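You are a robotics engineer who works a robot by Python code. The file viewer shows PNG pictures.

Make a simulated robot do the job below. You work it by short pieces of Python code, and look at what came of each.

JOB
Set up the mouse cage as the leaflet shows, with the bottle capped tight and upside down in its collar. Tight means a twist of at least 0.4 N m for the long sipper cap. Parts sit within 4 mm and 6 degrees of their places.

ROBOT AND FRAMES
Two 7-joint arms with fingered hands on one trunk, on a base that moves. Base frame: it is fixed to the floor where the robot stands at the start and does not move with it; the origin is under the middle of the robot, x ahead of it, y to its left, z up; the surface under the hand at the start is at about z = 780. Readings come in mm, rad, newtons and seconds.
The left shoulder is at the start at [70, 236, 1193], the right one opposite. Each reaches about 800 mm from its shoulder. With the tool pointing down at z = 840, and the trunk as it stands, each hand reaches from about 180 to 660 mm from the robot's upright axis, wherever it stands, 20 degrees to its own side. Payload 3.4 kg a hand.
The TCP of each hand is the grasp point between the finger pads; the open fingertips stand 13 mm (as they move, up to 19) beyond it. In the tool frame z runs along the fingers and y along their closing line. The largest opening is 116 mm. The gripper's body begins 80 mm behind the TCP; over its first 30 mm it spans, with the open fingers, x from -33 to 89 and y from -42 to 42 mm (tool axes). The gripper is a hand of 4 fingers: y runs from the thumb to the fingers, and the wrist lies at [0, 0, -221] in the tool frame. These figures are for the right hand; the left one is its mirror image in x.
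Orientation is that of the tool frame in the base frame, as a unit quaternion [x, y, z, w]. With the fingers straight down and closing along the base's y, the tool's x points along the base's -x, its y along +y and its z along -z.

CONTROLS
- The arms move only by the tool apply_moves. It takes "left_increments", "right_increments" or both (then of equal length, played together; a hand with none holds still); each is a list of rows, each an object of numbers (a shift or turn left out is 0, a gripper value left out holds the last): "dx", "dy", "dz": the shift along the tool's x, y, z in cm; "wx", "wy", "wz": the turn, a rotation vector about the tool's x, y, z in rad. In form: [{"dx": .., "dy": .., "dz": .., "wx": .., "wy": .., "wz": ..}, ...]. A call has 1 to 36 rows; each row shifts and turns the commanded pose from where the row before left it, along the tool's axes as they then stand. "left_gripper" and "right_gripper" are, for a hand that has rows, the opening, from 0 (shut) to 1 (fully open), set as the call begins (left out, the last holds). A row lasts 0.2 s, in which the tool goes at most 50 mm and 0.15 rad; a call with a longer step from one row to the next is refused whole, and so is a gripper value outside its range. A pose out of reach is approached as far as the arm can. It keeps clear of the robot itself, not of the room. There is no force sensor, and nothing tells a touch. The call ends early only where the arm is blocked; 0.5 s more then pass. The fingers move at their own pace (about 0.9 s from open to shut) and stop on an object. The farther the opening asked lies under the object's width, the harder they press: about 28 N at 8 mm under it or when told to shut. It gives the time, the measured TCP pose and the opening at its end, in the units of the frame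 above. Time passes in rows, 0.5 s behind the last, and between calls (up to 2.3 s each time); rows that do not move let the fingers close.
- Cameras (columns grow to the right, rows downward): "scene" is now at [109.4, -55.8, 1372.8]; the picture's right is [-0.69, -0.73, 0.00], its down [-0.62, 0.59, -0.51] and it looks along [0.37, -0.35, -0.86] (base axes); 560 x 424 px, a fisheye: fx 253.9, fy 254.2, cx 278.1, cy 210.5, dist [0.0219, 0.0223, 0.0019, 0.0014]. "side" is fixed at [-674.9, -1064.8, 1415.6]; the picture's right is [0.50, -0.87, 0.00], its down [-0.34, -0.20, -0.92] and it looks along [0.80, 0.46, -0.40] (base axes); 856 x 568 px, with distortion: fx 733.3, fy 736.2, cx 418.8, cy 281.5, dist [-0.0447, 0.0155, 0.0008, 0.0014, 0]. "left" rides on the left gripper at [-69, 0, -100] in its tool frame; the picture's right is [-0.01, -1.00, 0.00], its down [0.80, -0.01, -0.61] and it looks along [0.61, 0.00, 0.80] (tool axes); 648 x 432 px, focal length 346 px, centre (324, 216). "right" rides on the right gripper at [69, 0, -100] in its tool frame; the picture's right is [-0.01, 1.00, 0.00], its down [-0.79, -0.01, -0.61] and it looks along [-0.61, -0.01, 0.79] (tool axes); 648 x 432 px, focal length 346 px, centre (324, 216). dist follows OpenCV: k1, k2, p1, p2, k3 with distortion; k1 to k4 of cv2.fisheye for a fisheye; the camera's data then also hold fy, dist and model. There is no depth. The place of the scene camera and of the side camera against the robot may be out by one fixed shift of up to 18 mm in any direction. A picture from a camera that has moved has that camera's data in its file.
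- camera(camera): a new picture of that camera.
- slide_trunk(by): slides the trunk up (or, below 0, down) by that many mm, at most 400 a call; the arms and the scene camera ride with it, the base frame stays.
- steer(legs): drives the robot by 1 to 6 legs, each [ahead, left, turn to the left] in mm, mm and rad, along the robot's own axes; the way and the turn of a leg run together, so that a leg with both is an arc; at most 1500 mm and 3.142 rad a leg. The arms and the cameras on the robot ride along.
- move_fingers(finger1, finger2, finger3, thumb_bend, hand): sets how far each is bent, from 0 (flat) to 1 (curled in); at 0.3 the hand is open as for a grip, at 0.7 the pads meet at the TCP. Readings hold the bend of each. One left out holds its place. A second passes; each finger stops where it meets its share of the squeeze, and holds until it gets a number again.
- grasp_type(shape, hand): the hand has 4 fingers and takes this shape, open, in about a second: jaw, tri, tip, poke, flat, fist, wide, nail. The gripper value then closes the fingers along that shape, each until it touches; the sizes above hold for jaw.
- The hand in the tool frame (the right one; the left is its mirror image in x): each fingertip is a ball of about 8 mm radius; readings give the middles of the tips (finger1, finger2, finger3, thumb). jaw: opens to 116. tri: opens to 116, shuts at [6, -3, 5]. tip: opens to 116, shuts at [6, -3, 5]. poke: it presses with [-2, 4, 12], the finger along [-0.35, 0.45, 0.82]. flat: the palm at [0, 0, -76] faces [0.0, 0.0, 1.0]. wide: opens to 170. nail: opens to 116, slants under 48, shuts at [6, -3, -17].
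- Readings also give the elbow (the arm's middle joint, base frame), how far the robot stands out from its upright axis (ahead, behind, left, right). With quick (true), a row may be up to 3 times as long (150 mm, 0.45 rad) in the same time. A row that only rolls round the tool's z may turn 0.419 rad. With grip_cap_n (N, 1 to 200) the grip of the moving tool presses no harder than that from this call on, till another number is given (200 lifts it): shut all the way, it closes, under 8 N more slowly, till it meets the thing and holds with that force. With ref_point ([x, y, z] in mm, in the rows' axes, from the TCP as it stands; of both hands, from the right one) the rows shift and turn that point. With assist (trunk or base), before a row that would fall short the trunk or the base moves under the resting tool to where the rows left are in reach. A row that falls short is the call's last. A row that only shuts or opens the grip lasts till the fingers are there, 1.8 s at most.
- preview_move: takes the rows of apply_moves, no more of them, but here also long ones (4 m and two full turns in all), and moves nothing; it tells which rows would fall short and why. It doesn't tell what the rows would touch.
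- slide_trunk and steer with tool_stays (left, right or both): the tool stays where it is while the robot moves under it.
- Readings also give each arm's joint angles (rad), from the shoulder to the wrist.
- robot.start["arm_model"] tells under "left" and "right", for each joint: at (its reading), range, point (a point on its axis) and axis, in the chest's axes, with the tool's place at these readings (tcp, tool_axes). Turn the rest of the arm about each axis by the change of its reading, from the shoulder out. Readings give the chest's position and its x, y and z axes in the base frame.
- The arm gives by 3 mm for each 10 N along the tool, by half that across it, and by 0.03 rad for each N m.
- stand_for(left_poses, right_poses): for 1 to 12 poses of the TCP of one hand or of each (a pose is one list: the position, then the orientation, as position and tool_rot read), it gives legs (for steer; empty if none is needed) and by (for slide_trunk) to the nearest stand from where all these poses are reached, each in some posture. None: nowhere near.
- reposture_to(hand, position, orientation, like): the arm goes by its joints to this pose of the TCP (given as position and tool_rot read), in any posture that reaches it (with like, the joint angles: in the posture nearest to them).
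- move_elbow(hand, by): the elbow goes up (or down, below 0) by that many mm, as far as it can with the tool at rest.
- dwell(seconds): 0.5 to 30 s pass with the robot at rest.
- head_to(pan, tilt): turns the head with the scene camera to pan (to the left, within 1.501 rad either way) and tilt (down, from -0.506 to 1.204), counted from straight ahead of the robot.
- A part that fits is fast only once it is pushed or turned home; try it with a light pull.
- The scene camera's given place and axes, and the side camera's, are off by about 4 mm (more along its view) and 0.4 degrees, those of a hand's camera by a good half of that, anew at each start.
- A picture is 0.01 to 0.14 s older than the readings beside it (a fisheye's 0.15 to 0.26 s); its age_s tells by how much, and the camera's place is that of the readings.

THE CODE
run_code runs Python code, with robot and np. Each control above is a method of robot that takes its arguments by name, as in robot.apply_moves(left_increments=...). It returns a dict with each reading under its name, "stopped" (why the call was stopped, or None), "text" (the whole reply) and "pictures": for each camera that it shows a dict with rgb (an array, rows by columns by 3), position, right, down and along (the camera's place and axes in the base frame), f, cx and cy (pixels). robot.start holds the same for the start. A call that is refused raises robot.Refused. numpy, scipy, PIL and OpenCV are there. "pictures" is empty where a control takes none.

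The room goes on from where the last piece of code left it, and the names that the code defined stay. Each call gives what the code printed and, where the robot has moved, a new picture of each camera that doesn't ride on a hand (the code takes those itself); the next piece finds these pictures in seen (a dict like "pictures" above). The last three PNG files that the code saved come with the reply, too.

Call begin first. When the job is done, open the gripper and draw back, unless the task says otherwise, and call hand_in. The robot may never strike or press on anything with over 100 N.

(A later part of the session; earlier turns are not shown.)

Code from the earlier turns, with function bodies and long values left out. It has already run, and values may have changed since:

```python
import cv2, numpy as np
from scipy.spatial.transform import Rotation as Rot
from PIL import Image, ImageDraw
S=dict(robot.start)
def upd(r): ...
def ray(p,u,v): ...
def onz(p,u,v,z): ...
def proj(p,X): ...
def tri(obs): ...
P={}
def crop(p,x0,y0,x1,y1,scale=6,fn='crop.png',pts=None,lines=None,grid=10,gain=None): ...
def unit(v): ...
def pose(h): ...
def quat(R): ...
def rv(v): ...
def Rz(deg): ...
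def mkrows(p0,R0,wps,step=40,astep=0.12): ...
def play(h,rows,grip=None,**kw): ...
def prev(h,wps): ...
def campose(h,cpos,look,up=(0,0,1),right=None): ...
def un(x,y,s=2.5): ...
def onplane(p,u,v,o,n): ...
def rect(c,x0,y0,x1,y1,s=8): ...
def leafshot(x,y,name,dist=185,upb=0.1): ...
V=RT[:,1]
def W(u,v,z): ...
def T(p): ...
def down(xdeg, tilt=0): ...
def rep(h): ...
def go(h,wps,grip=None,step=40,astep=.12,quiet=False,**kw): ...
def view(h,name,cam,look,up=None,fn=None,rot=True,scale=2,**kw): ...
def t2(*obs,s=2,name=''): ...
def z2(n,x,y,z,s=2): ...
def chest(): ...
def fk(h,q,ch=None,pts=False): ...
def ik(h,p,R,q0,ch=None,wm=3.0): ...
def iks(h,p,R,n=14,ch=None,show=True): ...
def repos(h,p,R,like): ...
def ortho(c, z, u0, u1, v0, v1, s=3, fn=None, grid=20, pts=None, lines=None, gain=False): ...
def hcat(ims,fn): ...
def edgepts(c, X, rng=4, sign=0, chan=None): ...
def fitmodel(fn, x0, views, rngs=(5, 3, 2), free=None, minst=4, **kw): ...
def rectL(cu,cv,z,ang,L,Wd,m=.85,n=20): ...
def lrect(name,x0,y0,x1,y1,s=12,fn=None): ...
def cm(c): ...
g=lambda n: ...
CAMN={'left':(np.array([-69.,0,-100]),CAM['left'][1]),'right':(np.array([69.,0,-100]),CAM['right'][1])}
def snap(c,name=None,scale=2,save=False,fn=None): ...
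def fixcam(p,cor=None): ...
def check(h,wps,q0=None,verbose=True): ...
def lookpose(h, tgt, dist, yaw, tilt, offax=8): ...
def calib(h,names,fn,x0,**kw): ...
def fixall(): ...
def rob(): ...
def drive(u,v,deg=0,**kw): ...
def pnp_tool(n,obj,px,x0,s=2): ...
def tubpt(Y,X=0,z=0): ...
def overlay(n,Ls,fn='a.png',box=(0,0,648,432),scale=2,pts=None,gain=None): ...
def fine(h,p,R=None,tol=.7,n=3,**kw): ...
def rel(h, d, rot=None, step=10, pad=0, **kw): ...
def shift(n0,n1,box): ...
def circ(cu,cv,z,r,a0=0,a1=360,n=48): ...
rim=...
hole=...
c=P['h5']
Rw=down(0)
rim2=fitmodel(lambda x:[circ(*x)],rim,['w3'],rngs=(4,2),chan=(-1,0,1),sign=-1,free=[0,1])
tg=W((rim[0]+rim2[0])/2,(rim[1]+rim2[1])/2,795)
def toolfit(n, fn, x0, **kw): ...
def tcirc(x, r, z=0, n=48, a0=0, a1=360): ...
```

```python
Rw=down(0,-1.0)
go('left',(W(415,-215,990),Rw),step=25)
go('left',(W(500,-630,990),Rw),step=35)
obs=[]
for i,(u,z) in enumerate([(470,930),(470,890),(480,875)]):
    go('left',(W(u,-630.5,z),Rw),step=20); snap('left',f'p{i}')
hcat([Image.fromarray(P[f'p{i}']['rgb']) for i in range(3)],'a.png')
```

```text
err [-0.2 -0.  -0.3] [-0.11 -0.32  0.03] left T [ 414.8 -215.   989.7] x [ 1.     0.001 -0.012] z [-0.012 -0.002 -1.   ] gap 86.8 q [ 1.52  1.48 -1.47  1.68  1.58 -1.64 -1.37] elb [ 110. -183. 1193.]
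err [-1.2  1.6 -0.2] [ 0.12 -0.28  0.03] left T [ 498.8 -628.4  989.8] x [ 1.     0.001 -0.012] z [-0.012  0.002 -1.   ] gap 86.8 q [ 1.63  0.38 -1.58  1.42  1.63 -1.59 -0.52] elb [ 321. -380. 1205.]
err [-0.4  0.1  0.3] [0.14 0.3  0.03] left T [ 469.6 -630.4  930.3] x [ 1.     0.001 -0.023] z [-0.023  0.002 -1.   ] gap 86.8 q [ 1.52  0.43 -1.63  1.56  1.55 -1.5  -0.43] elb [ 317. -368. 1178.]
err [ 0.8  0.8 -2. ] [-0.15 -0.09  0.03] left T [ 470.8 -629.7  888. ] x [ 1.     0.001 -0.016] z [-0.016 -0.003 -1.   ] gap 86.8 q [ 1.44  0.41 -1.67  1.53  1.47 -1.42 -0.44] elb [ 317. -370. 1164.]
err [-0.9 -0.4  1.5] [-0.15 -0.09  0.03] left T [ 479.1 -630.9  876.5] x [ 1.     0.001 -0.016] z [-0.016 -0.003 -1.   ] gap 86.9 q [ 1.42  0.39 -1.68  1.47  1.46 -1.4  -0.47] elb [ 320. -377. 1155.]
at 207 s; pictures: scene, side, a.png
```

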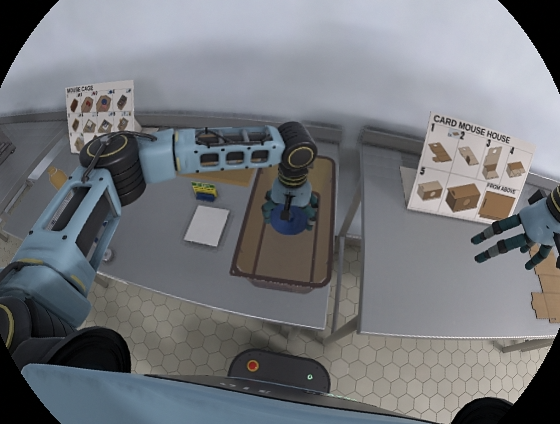

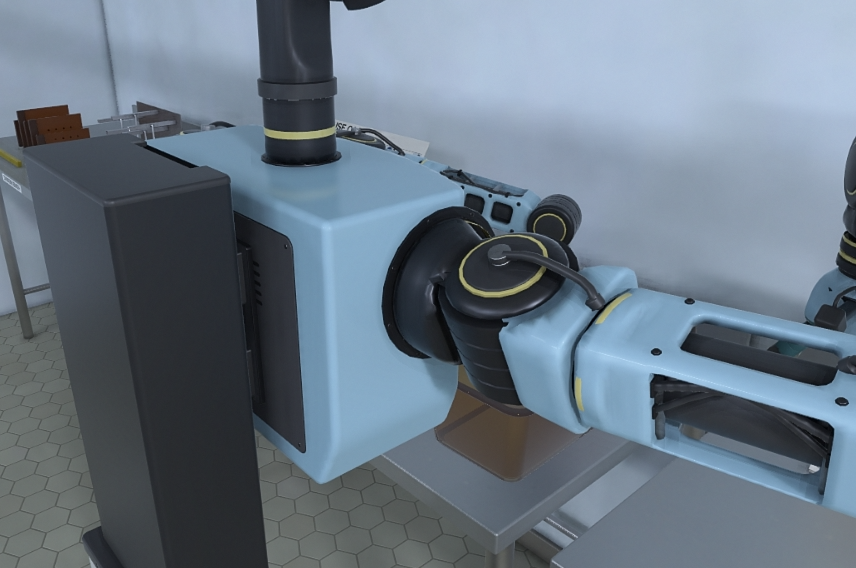

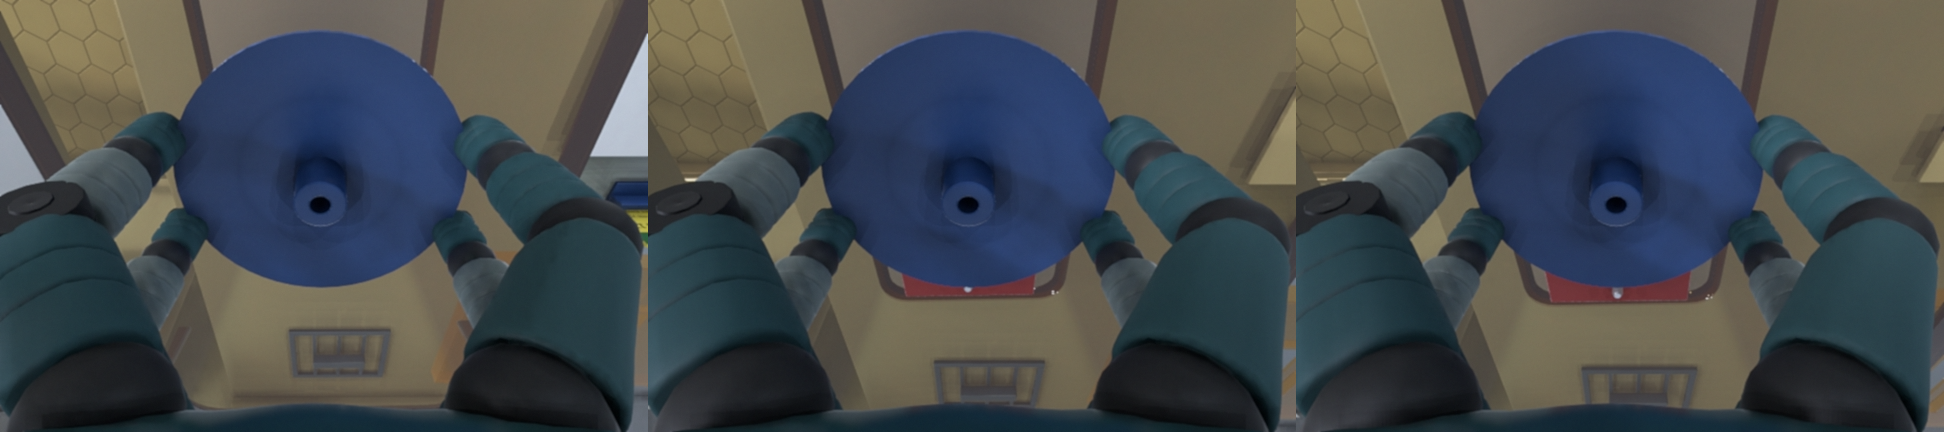

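```python
def blob(n,u,v,r=4,dark=False):
    g=P[n]['rgb'].astype(float)[...,1:].mean(2); u0,v0=int(round(u)),int(round(v)); a=g[v0-r:v0+r+1,u0-r:u0+r+1]
    if dark: a=-a
    w=np.clip(a-(a.max()+np.median(a))/2,0,None); yy,xx=np.mgrid[-r:r+1,-r:r+1]
    return u0+(w*xx).sum()/w.sum(), v0+(w*yy).sum()/w.sum()
obs=[]
for n,r in(('h8',10),('h9',9),('h10',5),('h11',4),('p1',6),('p2',6)):
    u,v=proj(P[n],W(566.8,-630.5,845)); b=blob(n,u,v,r); obs.append((P[n],*b)); print(n,np.round([u,v],1),np.round(b,1),T(onz(P[n],*b,845)).round(1))
X,res=tri(obs); print(T(X),res); PIN=T(X)
w=lookpose('right',(567,-630,848),310,90,72,5); print(T(w[0]).round(),T(w[0]+w[1]@CAMN['right'][0]).round())
rep('right'); print(check('right',[(W(480,-900,1030),down(270)),(w[0]+[0,0,60]-20*V,w[1]),w]))
```

```text
h8 [317.2 252.5] [317.4 252.2] [ 566.7 -630.5  845. ]
h9 [318.9 153.1] [318.5 154.2] [ 567.3 -630.7  845. ]
h10 [320.6 131.1] [319.7 130.9] [ 566.7 -631.2  845. ]
h11 [322.7 270.1] [321.7 269.5] [ 566.  -631.6  845. ]
p1 [320.2 287.7] [319.3 288.9] [ 568.  -631.1  845. ]
p2 [322.  294.5] [320.7 294.9] [ 567.1 -631.3  845. ]
[ 566.277 -631.043  845.96 ] [array([-2.2,  1.2]), array([-0.9, -1.2]), array([ 0.2, -0.3]), array([0.5, 0.5]), array([ 0.1, -0.7]), array([0.4, 0.3])]
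[ 568. -808.  911.] [ 568. -925.  944.]
right T [  355.9 -1057.6  1057.7] x [-1.     0.005  0.001] z [-0.001  0.006 -1.   ] gap 115.6 q [ 1.99  1.54 -1.72  2.11  1.73 -1.79 -0.98] elb [   89. -1198.  1209.]
  chk [ 480. -900. 1030.] [ 1.79  0.83 -1.7   1.69  1.72 -1.59 -2.3 ] m 0.42 e 0.0
  chk [ 568. -828.  971.] [ 1.13  0.61 -0.97  1.14  1.74 -1.43 -2.76] m 0.25 e 0.0
  chk [ 568. -808.  911.] [ 1.03  0.53 -0.96  1.08  1.67 -1.35 -2.82] m 0.18 e 0.0
(np.float64(0.1814107667868332), np.float64(0.04929039029299052))
at 207 s; pictures: none, as the robot has not moved
```

```python
go('right',[(W(480,-900,1030),down(270)),(w[0]+[0,0,60]-20*V,w[1]),w])
def est(h):
    c=snap(h,'_'); return c['tool']
go('left',(W(500,-631,885),Rw),step=20)
go('left',(W(566.5,-631,875),Rw),step=15); fine('left',W(566.5,-631,872),Rw,n=2)
snap('left','p3'); snap('right','o1',fn='a.png'); print(T(P['p3']['tool'][0]))
overlay('o1',[circ(566.8,-631,845,3),circ(566.8,-631,827,8)]+rectL(566.8,-631,825,92,90,56,m=1),'b.png',box=(250,130,400,230),scale=8,gain=True)
```

```text
err [-0.6  1.4  0.9] [0.16 0.11 0.02] right T [ 567.2 -806.7  912.1] x [ 0.007 -0.768 -0.64 ] z [-0.002  0.64  -0.768] gap 115.6 q [ 1.33  0.62 -1.54  1.1   2.12 -1.12 -2.88] elb [  288. -1062.  1144.]
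err [ 0.3 -1.4 -0.4] [ 0.35  0.45 -0.08] left T [ 500.3 -632.4  884.6] x [ 1.    -0.001 -0.025] z [-0.025  0.006 -1.   ] gap 86.6 q [ 1.43  0.34 -1.66  1.35  1.48 -1.43 -0.54] elb [ 324. -393. 1161.]
err [ 0.8  0.4 -1.7] [0.03 0.28 0.03] left T [ 567.3 -630.6  873.3] x [ 1.     0.001 -0.022] z [-0.022  0.    -1.   ] gap 86.6 q [ 1.4   0.13 -1.62  0.87  1.5  -1.42 -0.82] elb [ 328. -448. 1150.]
fine err [-0.2 -0.6  0.9] [-0.24 -0.23  0.03]
[ 566.773 -632.476  872.918]
at 216 s; pictures: scene, side, a.png, b.png
```

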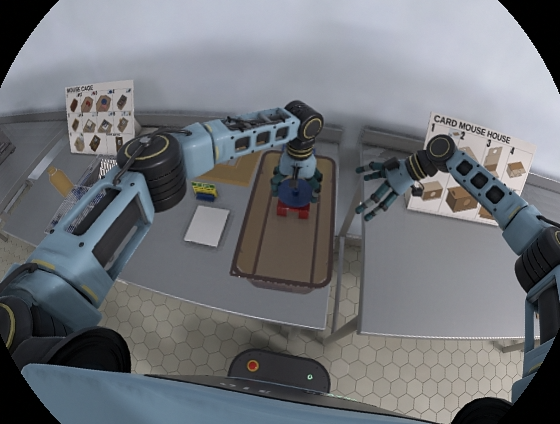

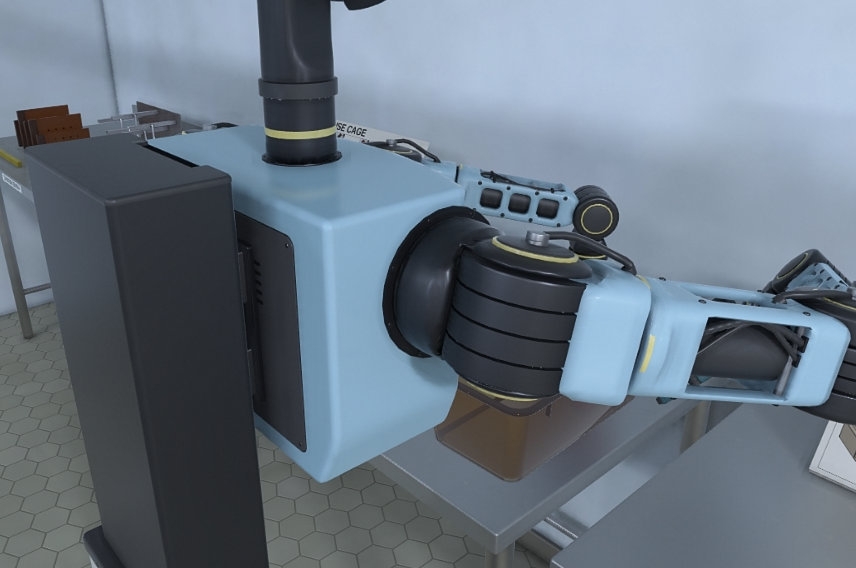

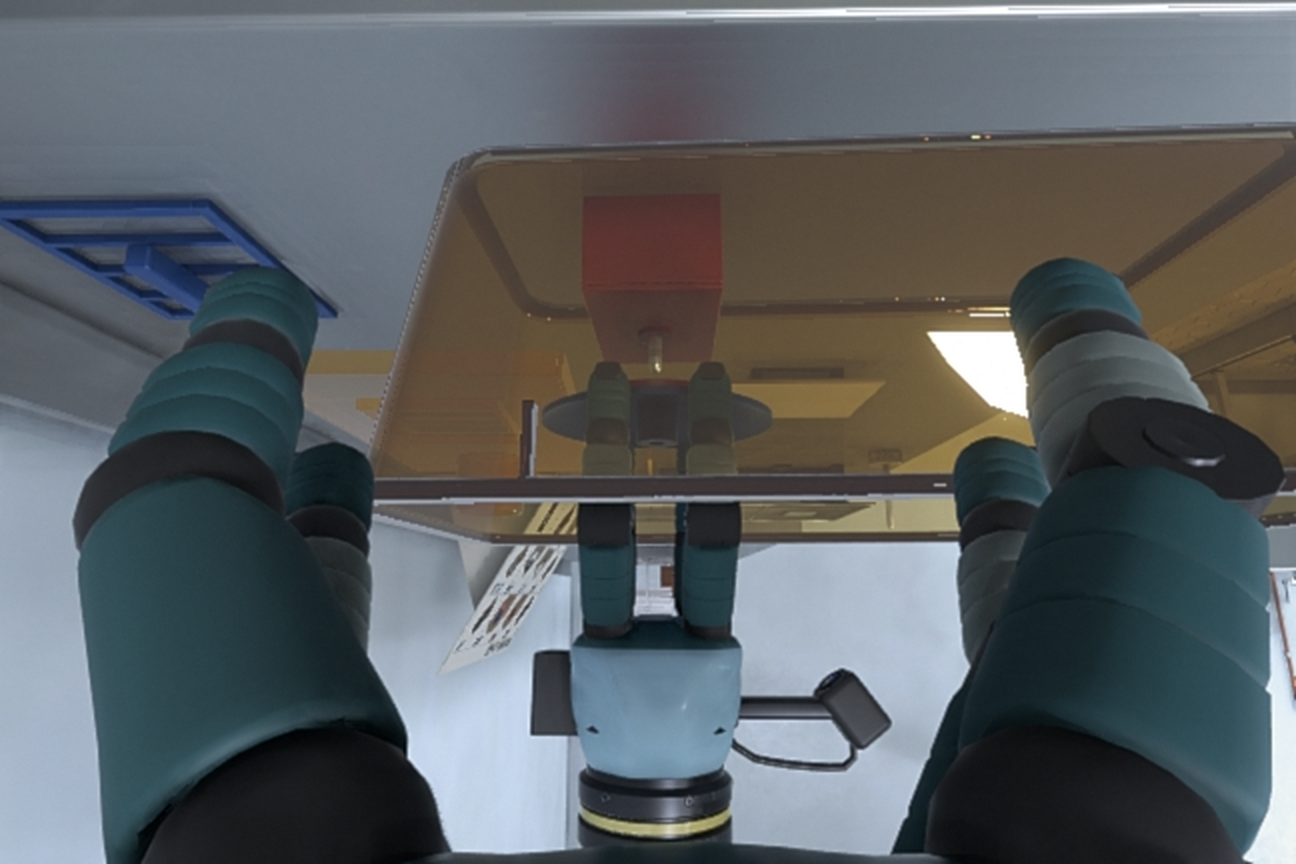

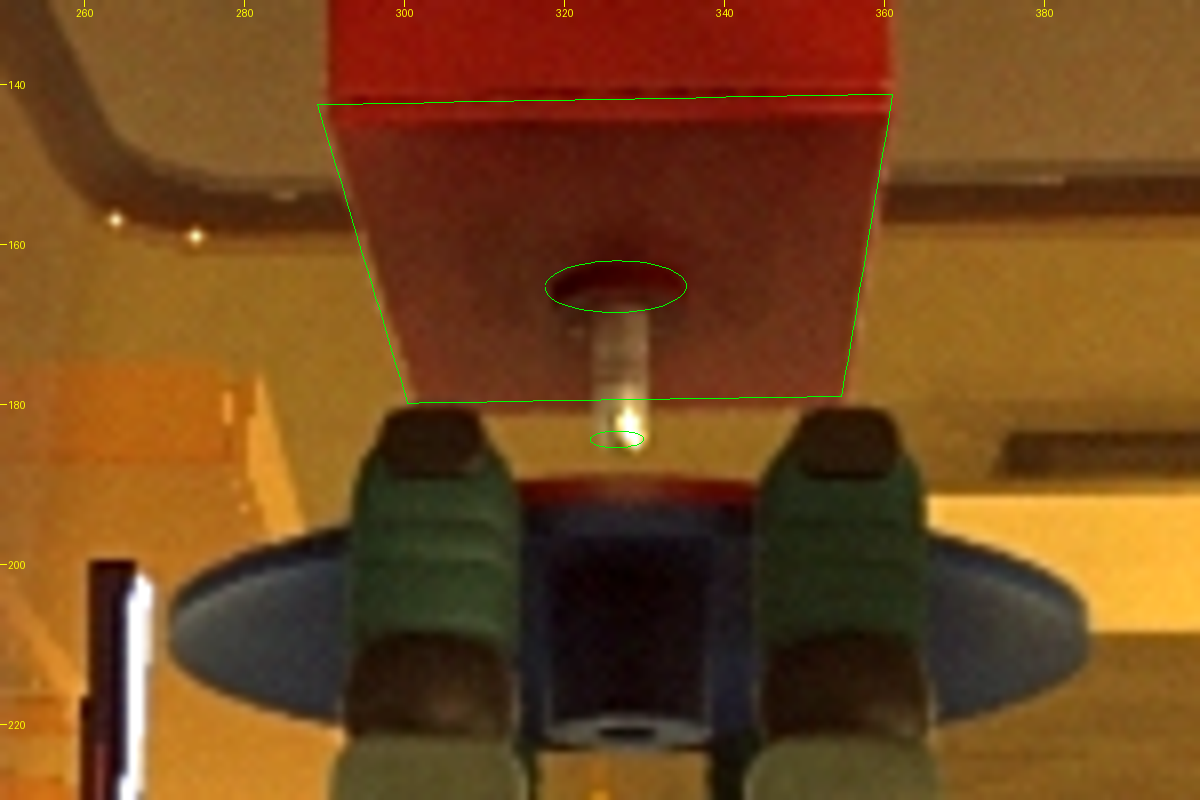

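```python
def wheelstate(tag):
    snap('left','p4'); snap('right','o2'); t=T(P['p4']['tool'][0])
    g=P['o2']['rgb'].astype(float)
    print(tag,'tool',t.round(1),'inhand shift',shift('p3','p4',(270,150,370,240)))
rel('left',(0.7,1.2,-8),pad=1); wheelstate('a')
crop(P['o2'],250,130,400,230,8,'a.png',gain=True)
```

```text
rel [ 0.7  1.2 -8. ] -> [ 0.6 -0.1 -8.9] at [ 566.9 -631.7  864. ] rot [0. 0. 0.] gap 86.6
a tool [ 567.5 -632.3  864.4] inhand shift [0.01 0.08]
at 217 s; pictures: scene, side, a.png
```

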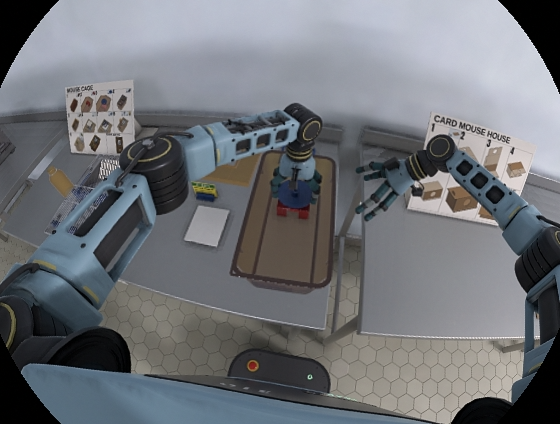

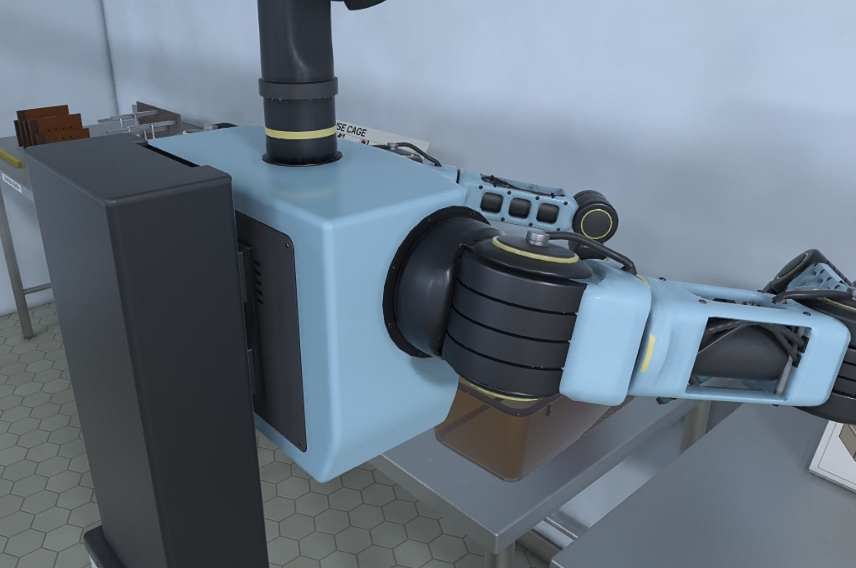

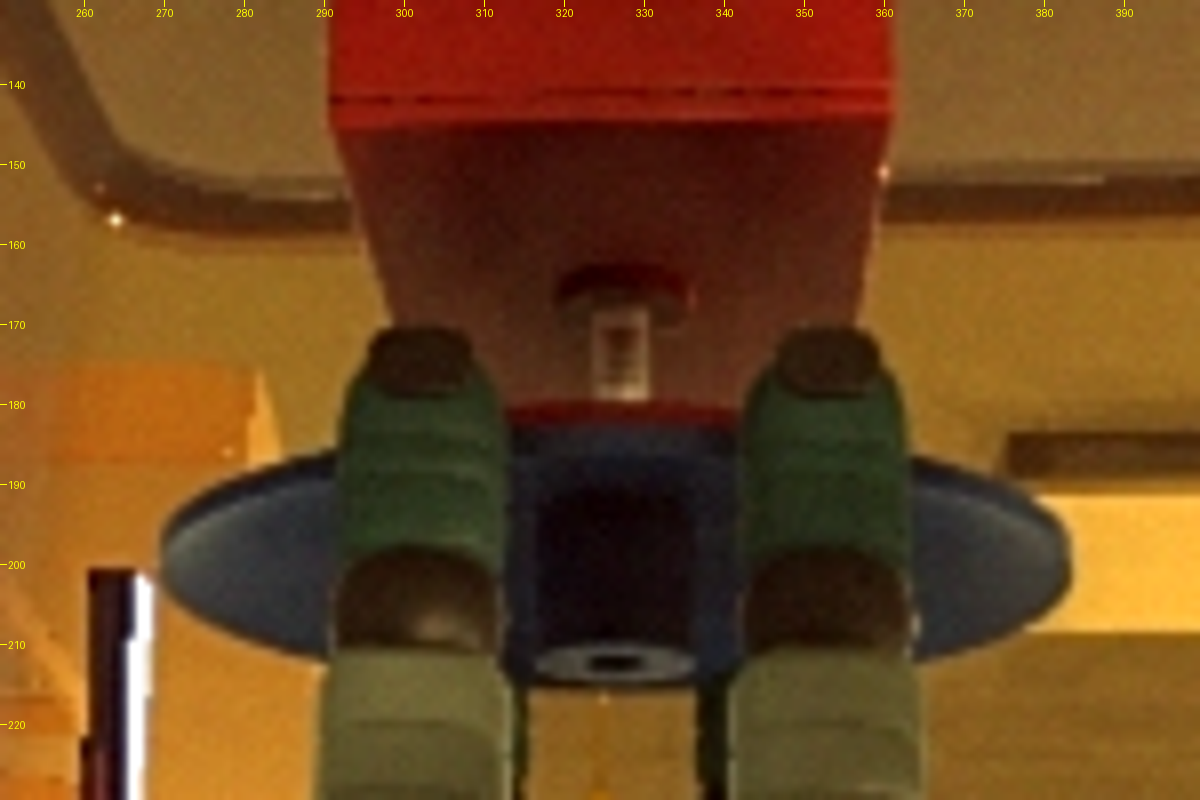

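```python
rel('left',(-0.3,0.9,-2),pad=1); wheelstate('b')
for i in range(3):
    rel('left',(0,0,-2),pad=1); wheelstate(i)
crop(P['o2'],250,130,400,230,8,'a.png',gain=True)
```

```text
rel [-0.3  0.9 -2. ] -> [-0.   1.7 -1.9] at [ 566.9 -630.1  862.1] rot [0. 0. 0.] gap 86.6
b tool [ 567.4 -630.9  862.3] inhand shift [0.02 0.04]
rel [ 0  0 -2] -> [ 0.5  0.7 -2. ] at [ 567.4 -629.4  860.1] rot [0. 0. 0.] gap 86.6
0 tool [ 567.5 -630.2  860.4] inhand shift [0.01 0.06]
rel [ 0  0 -2] -> [-0.5 -2.4 -0.5] at [ 566.9 -631.7  859.6] rot [0. 0. 0.] gap 86.6
1 tool [ 567.6 -631.4  859. ] inhand shift [-0.01  0.05]
rel [ 0  0 -2] -> [ 0.5  1.9 -2.1] at [ 567.4 -629.9  857.5] rot [0. 0. 0.] gap 86.6
2 tool [ 567.1 -630.8  857.1] inhand shift [-0.01  0.03]
at 220 s; pictures: scene, side, a.png
```

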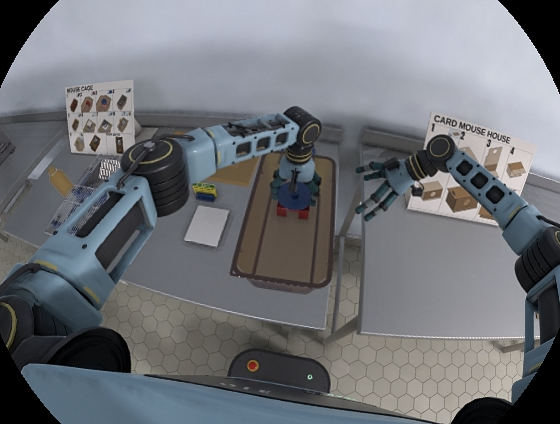

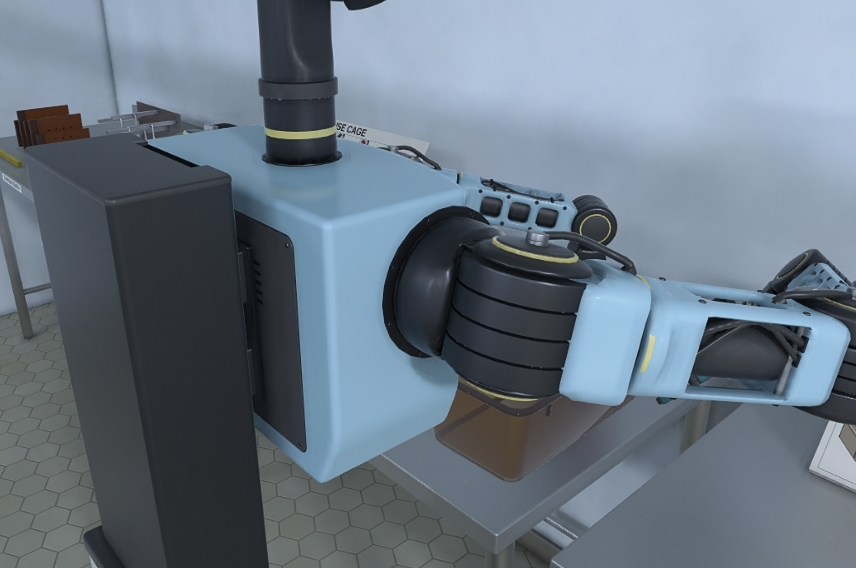

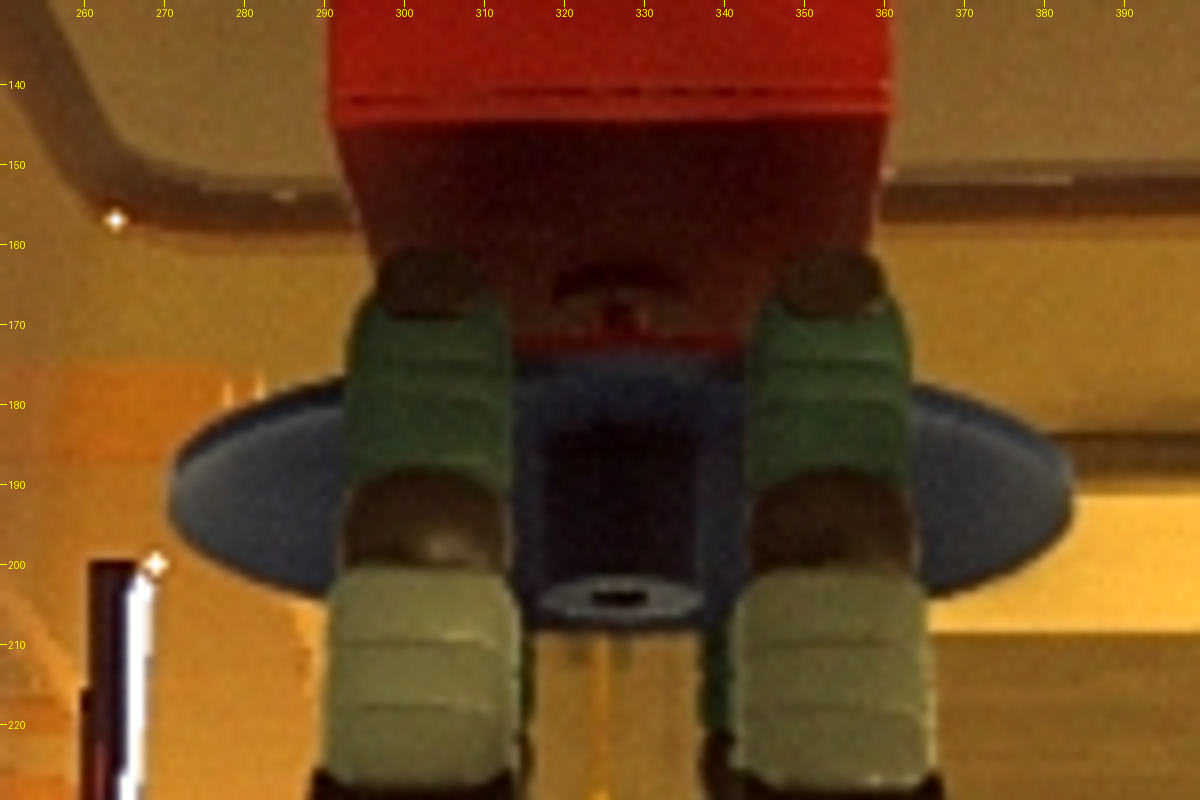

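```python
for d in(3,3,3,3,2,2):
    rel('left',(0,0,-d),pad=1); wheelstate(d)
    if abs(shift('p3','p4',(270,150,370,240))[1])>1.0: break
crop(P['o2'],250,130,400,230,8,'a.png',gain=True); crop(P['p4'],270,150,370,240,8,'b.png',gain=True)
```

```text
rel [ 0  0 -3] -> [-0.3  0.3 -3.2] at [ 567.1 -629.6  854.3] rot [0. 0. 0.] gap 86.6
3 tool [ 566.7 -629.9  853.5] inhand shift [ 0.05 -0.02]
rel [ 0  0 -3] -> [ 0.7 -0.4 -3.3] at [ 567.8 -630.   851. ] rot [0. 0. 0.] gap 86.6
3 tool [ 568.1 -630.5  850.4] inhand shift [-0.03 -0.01]
rel [ 0  0 -3] -> [-1.2 -0.4 -2.7] at [ 566.6 -630.4  848.3] rot [0. 0. 0.] gap 86.9
3 tool [ 567.5 -631.1  848.3] inhand shift [ 0.1  -0.69]
rel [ 0  0 -3] -> [-0.  -0.3 -3.2] at [ 566.6 -630.7  845.1] rot [0. 0. 0.] gap 86.9
3 tool [ 566.7 -631.2  845.2] inhand shift [ 0.08 -0.6 ]
rel [ 0  0 -2] -> [ 1.4  0.2 -3.5] at [ 568.  -630.5  841.6] rot [0. 0. 0.] gap 86.9
2 tool [ 568.1 -631.5  842.4] inhand shift [0.   0.29]
rel [ 0  0 -2] -> [-0.1  0.1 -0.5] at [ 567.9 -630.5  841.1] rot [-0.11 -0.02  0.  ] gap 86.9
2 tool [ 567.8 -630.7  841.5] inhand shift [-0.31  1.05]
at 223 s; pictures: scene, side, a.png, b.png
```

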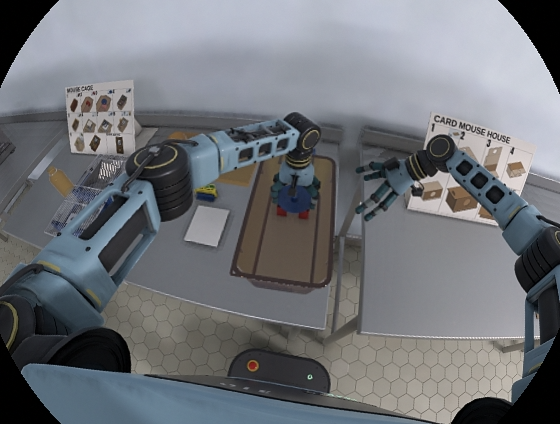

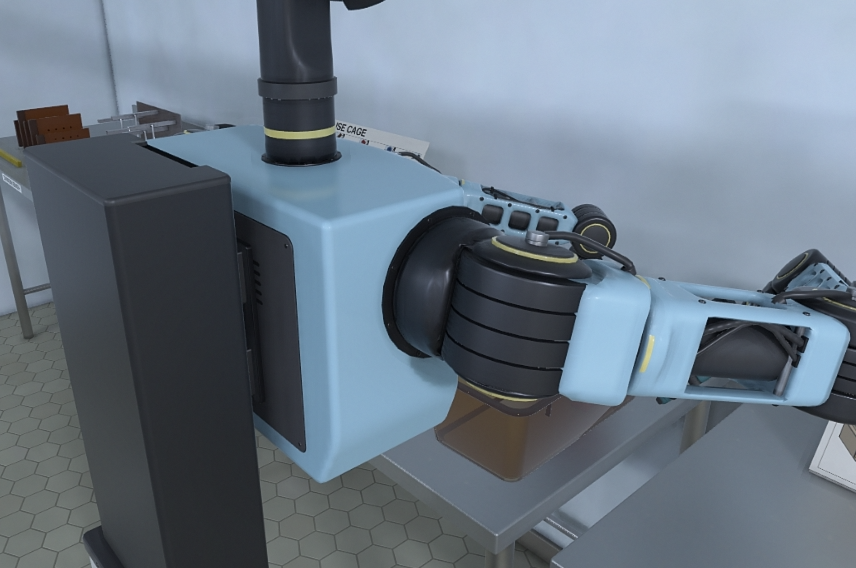

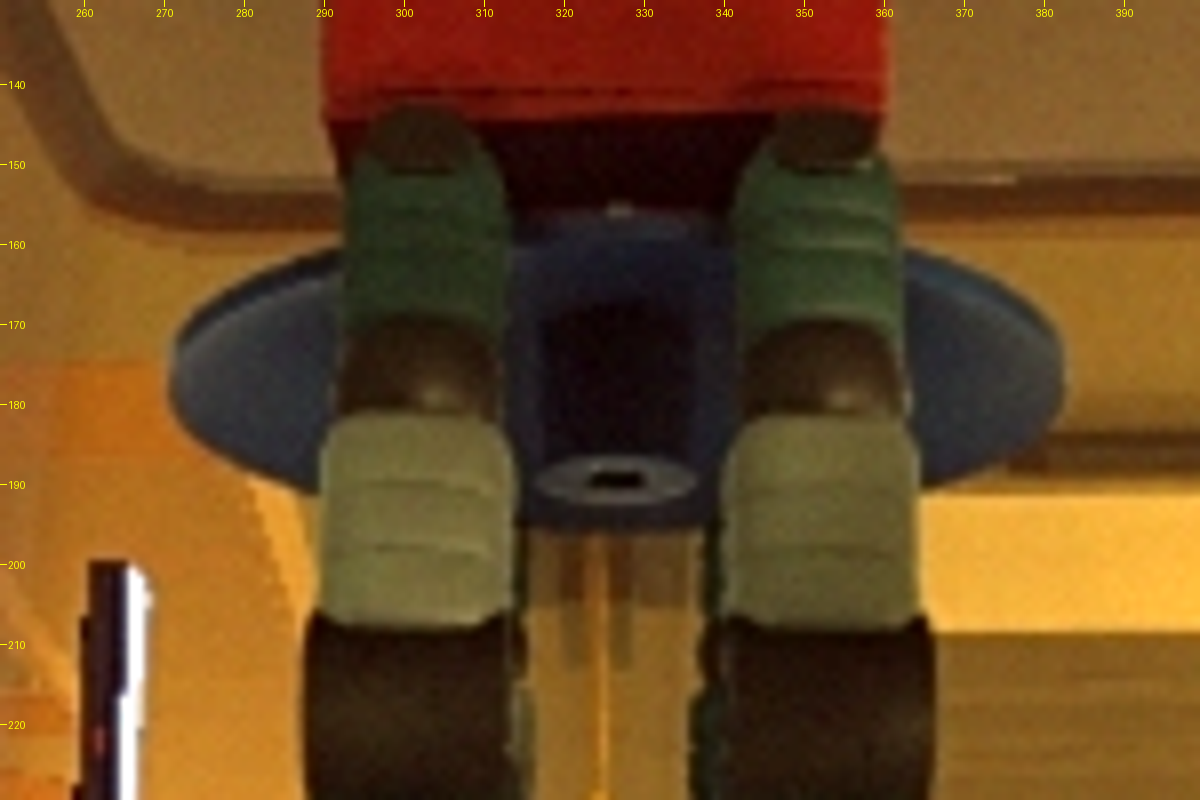

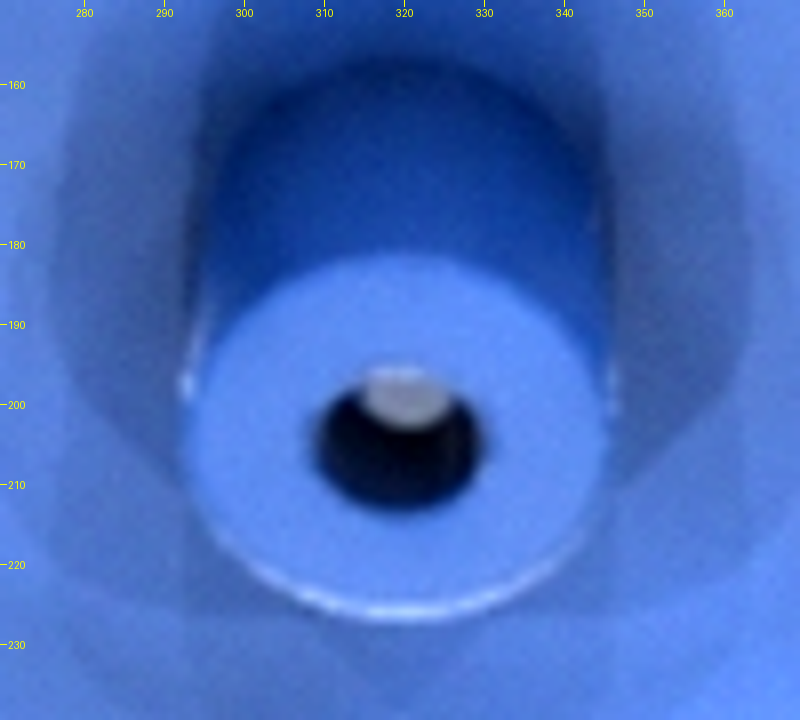

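```python
upd(robot.apply_moves(left_increments=[dict(dx=0)],left_gripper=0.92))
rel('left',(0,0,50),step=12); snap('left','p5')
rel('left',(-30,0,130),step=30); snap('left','p6',fn='a.png'); snap('right','o3')
crop(P['o3'],250,90,400,230,7,'b.png',gain=True)
r5=fitmodel(lambda x:[circ(*x)],[567,-631,838,50.3],['p5','p6'],rngs=(5,3,2),chan=(-1,0,1),sign=-1,free=[0,1,2])
```

```text
rel [ 0  0 50] -> [-0.1 -0.1 50.3] at [ 566.1 -630.9  890.9] rot [-0.09 -0.13  0.  ] gap 107.5
rel [-30   0 130] -> [-29.9   0.7 131. ] at [ 536.1 -630.1 1021.9] rot [0. 0. 0.] gap 107.5
fit [ 567.26 -630.96  840.15   50.3 ] mad 0.25 {'p5': [-0.1], 'p6': [0.3]}
at 227 s; pictures: scene, side, a.png, b.png
```

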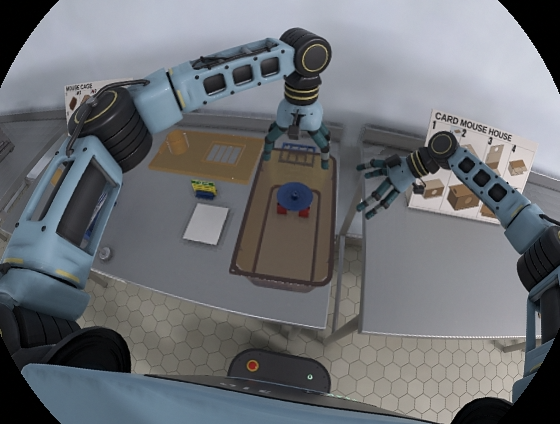

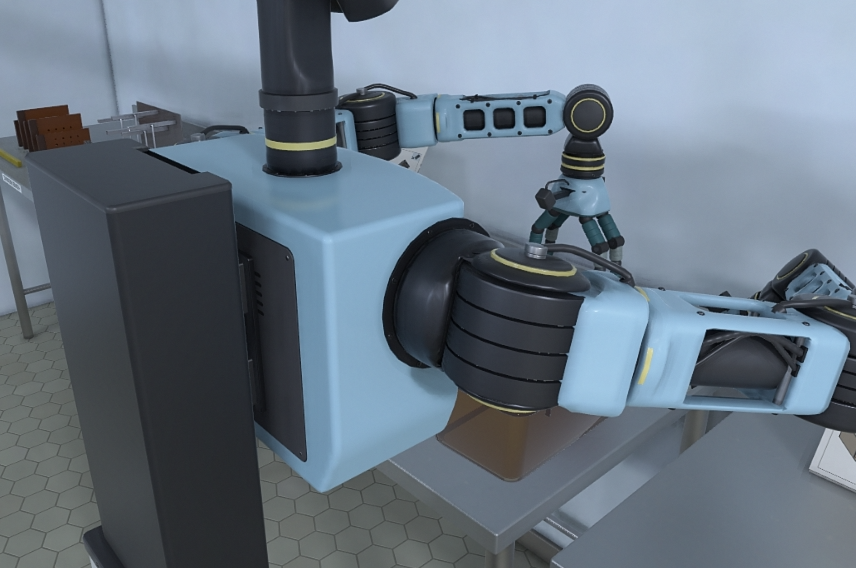

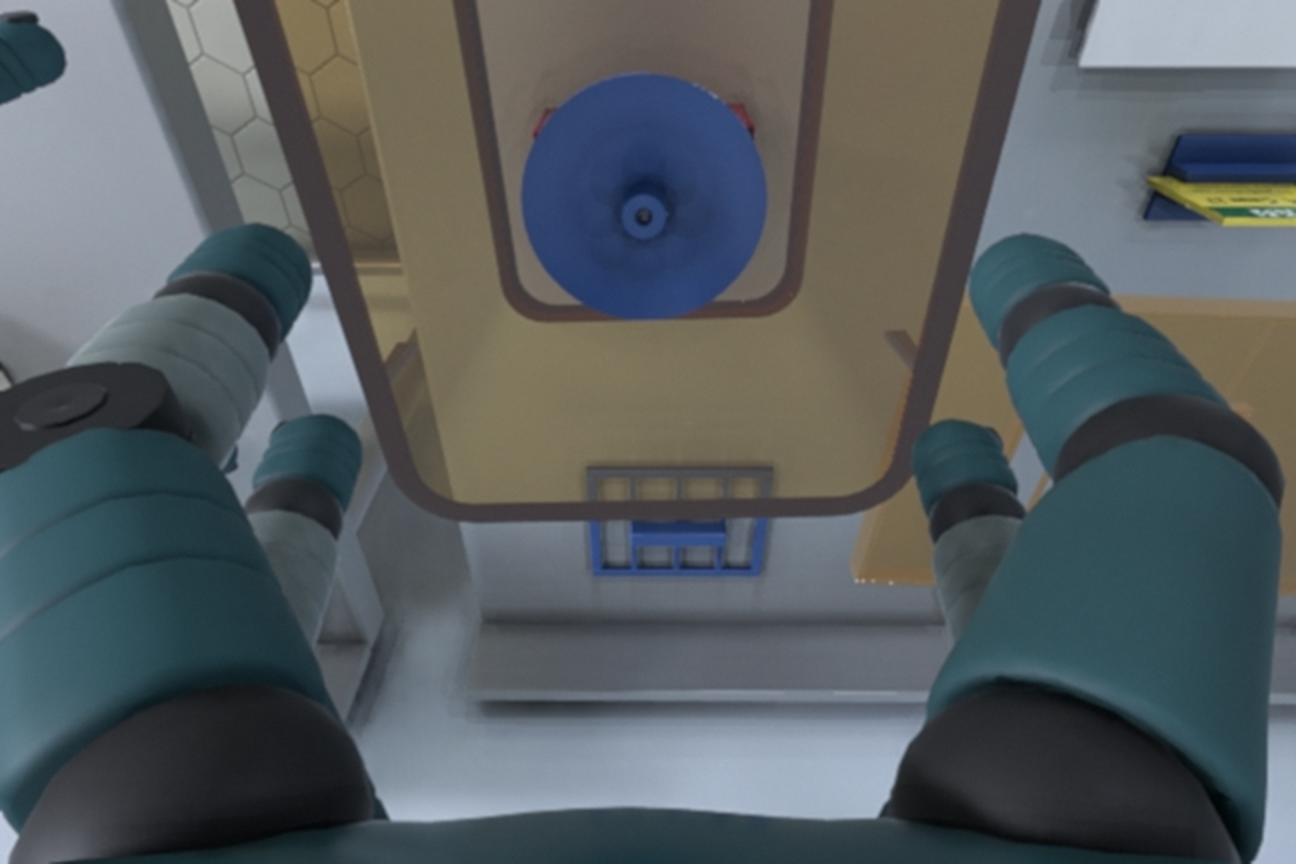

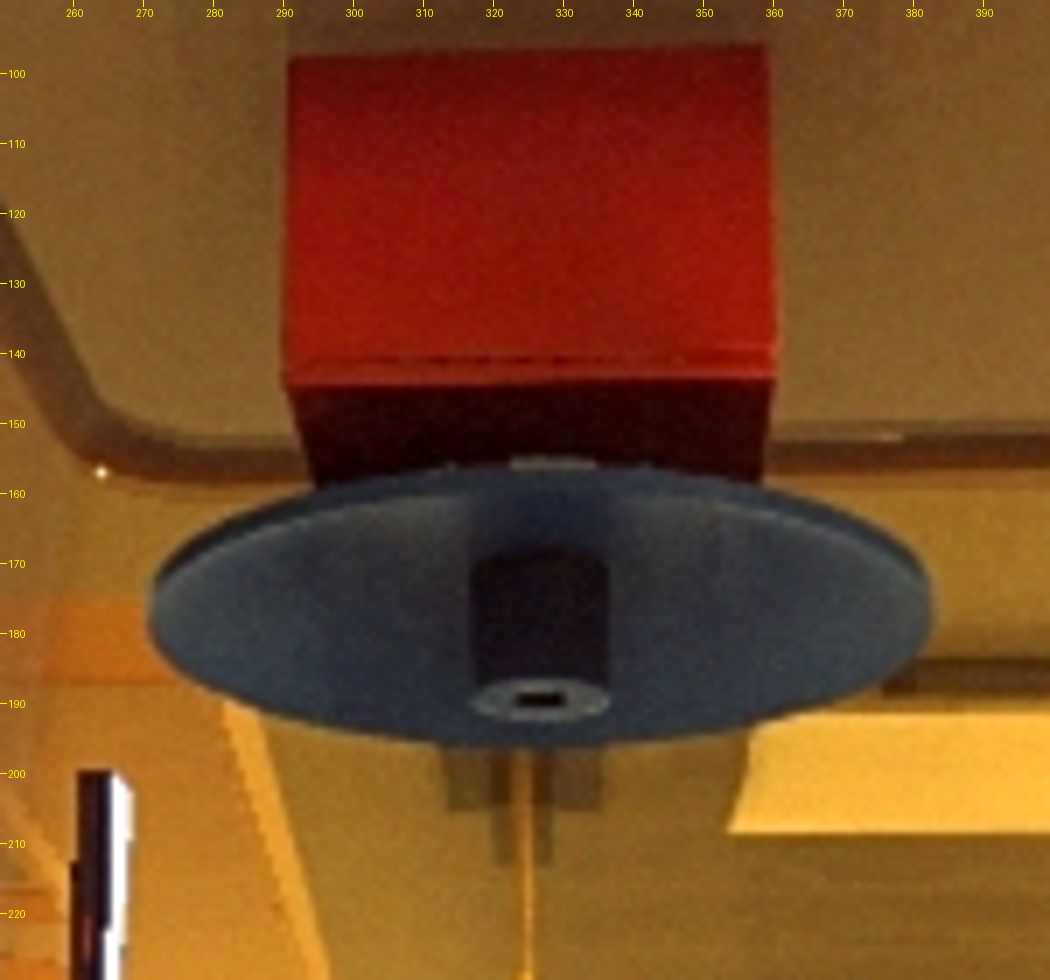

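```python
def go2(pl,Rl,pr,Rr,step=35,astep=.1,gl=None,gr=None,quiet=False,**kw):
    a,A=pose('left'); b,B=pose('right'); Rl=A if Rl is None else Rl; Rr=B if Rr is None else Rr
    ang=max(np.linalg.norm(Rot.from_matrix(A.T@Rl).as_rotvec()),np.linalg.norm(Rot.from_matrix(B.T@Rr).as_rotvec()))
    n=int(max(1,np.ceil(np.linalg.norm(pl-a)/step),np.ceil(np.linalg.norm(pr-b)/step),np.ceil(ang/astep)))
    def rows(p,R,p1,R1):
        rvec=Rot.from_matrix(R.T@R1).as_rotvec()/n; dp=(p1-p)/n; o=[]
        for i in range(n):
            d=R.T@dp/10; o.append(dict(dx=float(d[0]),dy=float(d[1]),dz=float(d[2]),wx=float(rvec[0]),wy=float(rvec[1]),wz=float(rvec[2]))); R=R@rv(rvec)
        return o
    L=rows(a,A,pl,Rl); Rr_=rows(b,B,pr,Rr); k=dict(kw)
    if gl is not None: k['left_gripper']=gl
    if gr is not None: k['right_gripper']=gr
    for i in range(0,n,36):
        r=upd(robot.apply_moves(left_increments=L[i:i+36],right_increments=Rr_[i:i+36],**k))
        if r.get('stopped'): break
    if not quiet:
        for h,p in(('left',pl),('right',pr)): print('err',T(pose(h)[0]-p).round(1),end=' '); rep(h)
    return r
go('right',[(W(540,-860,1030),None),(W(450,-900,1060),down(180))])
go('left',(W(450,-520,1060),down(0)),grip=1)
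drive(-10,55); drive(60,55)
upd(robot.head_to(pan=0.0,tilt=1.0))
w=lookpose('right',(480,20,825),330,90,62,5); print(T(w[0]).round()); print(check('right',[w]))
```

```text
err [ 0.4 -0.4 -0.9] [ 0.24 -0.08 -0.19] right T [ 450.4 -900.4 1059.1] x [-1.     0.003 -0.001] z [ 0.001  0.004 -1.   ] gap 115.6 q [ 1.92  0.9  -1.72  1.82  1.81 -1.63 -0.66] elb [  237. -1123.  1256.]
err [ 2.1  1.  -1. ] [0.08 0.24 0.03] left T [ 452.1 -519.  1059. ] x [ 1.     0.001 -0.004] z [-0.004  0.001 -1.   ] gap 115.5 q [ 1.68  0.79 -1.43  1.8   1.7  -1.76 -0.54] elb [ 272. -283. 1218.]
robot [-1.8 49.7 -0.3] [514.0, 263.0, 476.0, 501.0]
robot [58.  57.1 -0.6] [513.0, 263.0, 477.0, 500.0]
[ 481. -162.  928.]
  chk [ 481. -162.  928.] [ 0.76  1.21 -0.87  1.95  1.73 -1.29 -2.58] m 0.42 e 0.0
(np.float64(0.4199335494671481), np.float64(0.02489190159043809))
at 241 s; pictures: scene, side
```

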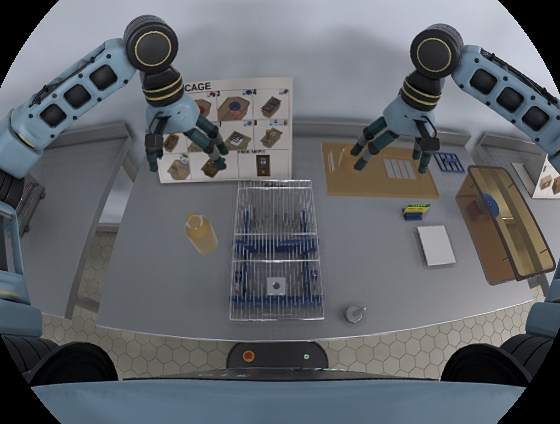

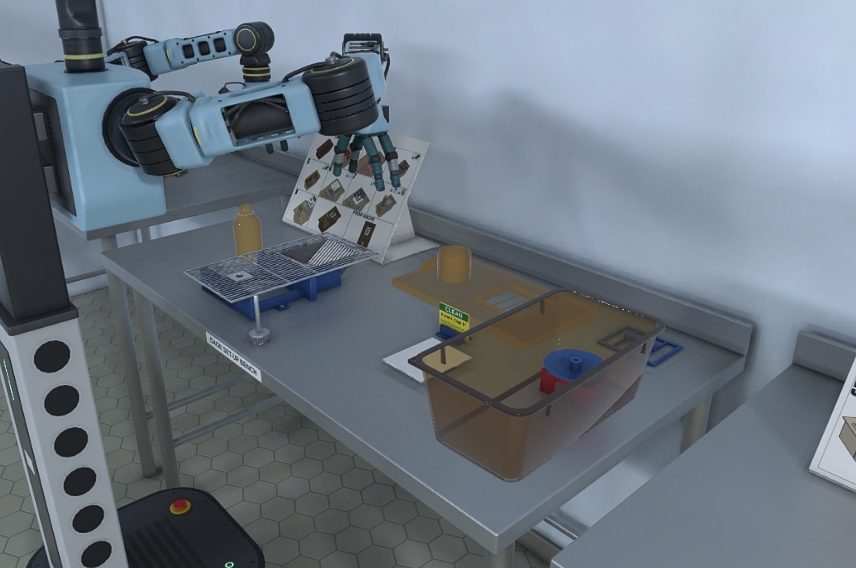

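```python
def show(n,fn,s=2,rot=True):
    a=P[n]['rgb']; a=a[::-1,::-1] if rot else a
    Image.fromarray(a).resize((int(a.shape[1]*s),int(a.shape[0]*s)),Image.LANCZOS).save(fn)
w=lookpose('right',(520,0,825),250,90,76,3); print(T(w[0]).round(),T(w[0]+w[1]@CAMN['right'][0]).round())
go('right',[(W(520,-140,980),w[1]),w]); snap('right','g1'); show('g1','a.png',rot=False)
w=lookpose('right',(550,60,825),230,90,35,5); print(T(w[0]).round())
go('right',[(W(520,-130,940),None),w]); snap('right','g2'); show('g2','b.png',rot=False)
w=lookpose('right',(550,58,825),220,0,25,5); print(T(w[0]).round())
go('right',w); snap('right','g3'); show('g3','c.png',rot=False)
```

```text
[ 521. -125.  857.] [ 521. -243.  886.]
err [ 0.6 -0.9 -0.5] [-0.07 -0.09 -0.06] right T [ 521.3 -125.8  856.4] x [ 0.008 -0.748 -0.664] z [ 0.002  0.664 -0.748] gap 115.6 q [ 1.24  1.07 -1.67  1.64  2.15 -0.89 -2.96] elb [ 269. -410. 1137.]
[551.   2. 917.]
err [0.6 2.7 1.1] [ 0.15 -0.05  0.33] right T [551.4   4.3 918.2] x [ 0.013 -0.999 -0.049] z [ 0.     0.049 -0.999] gap 115.6 q [ 1.63  0.39 -1.82  1.52  1.66 -1.3  -2.05] elb [ 391. -259. 1207.]
[513.  57. 917.]
err [-1.4 -2.4 -1. ] [-0.25  0.28 -0.42] right T [511.3  54.8 915.8] x [-0.991  0.     0.133] z [-0.133 -0.003 -0.991] gap 115.6 q [ 1.64  0.19 -1.86  1.41  1.81 -1.37 -0.42] elb [ 402. -208. 1210.]
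at 251 s; pictures: scene, side, a.png, b.png, c.png
```

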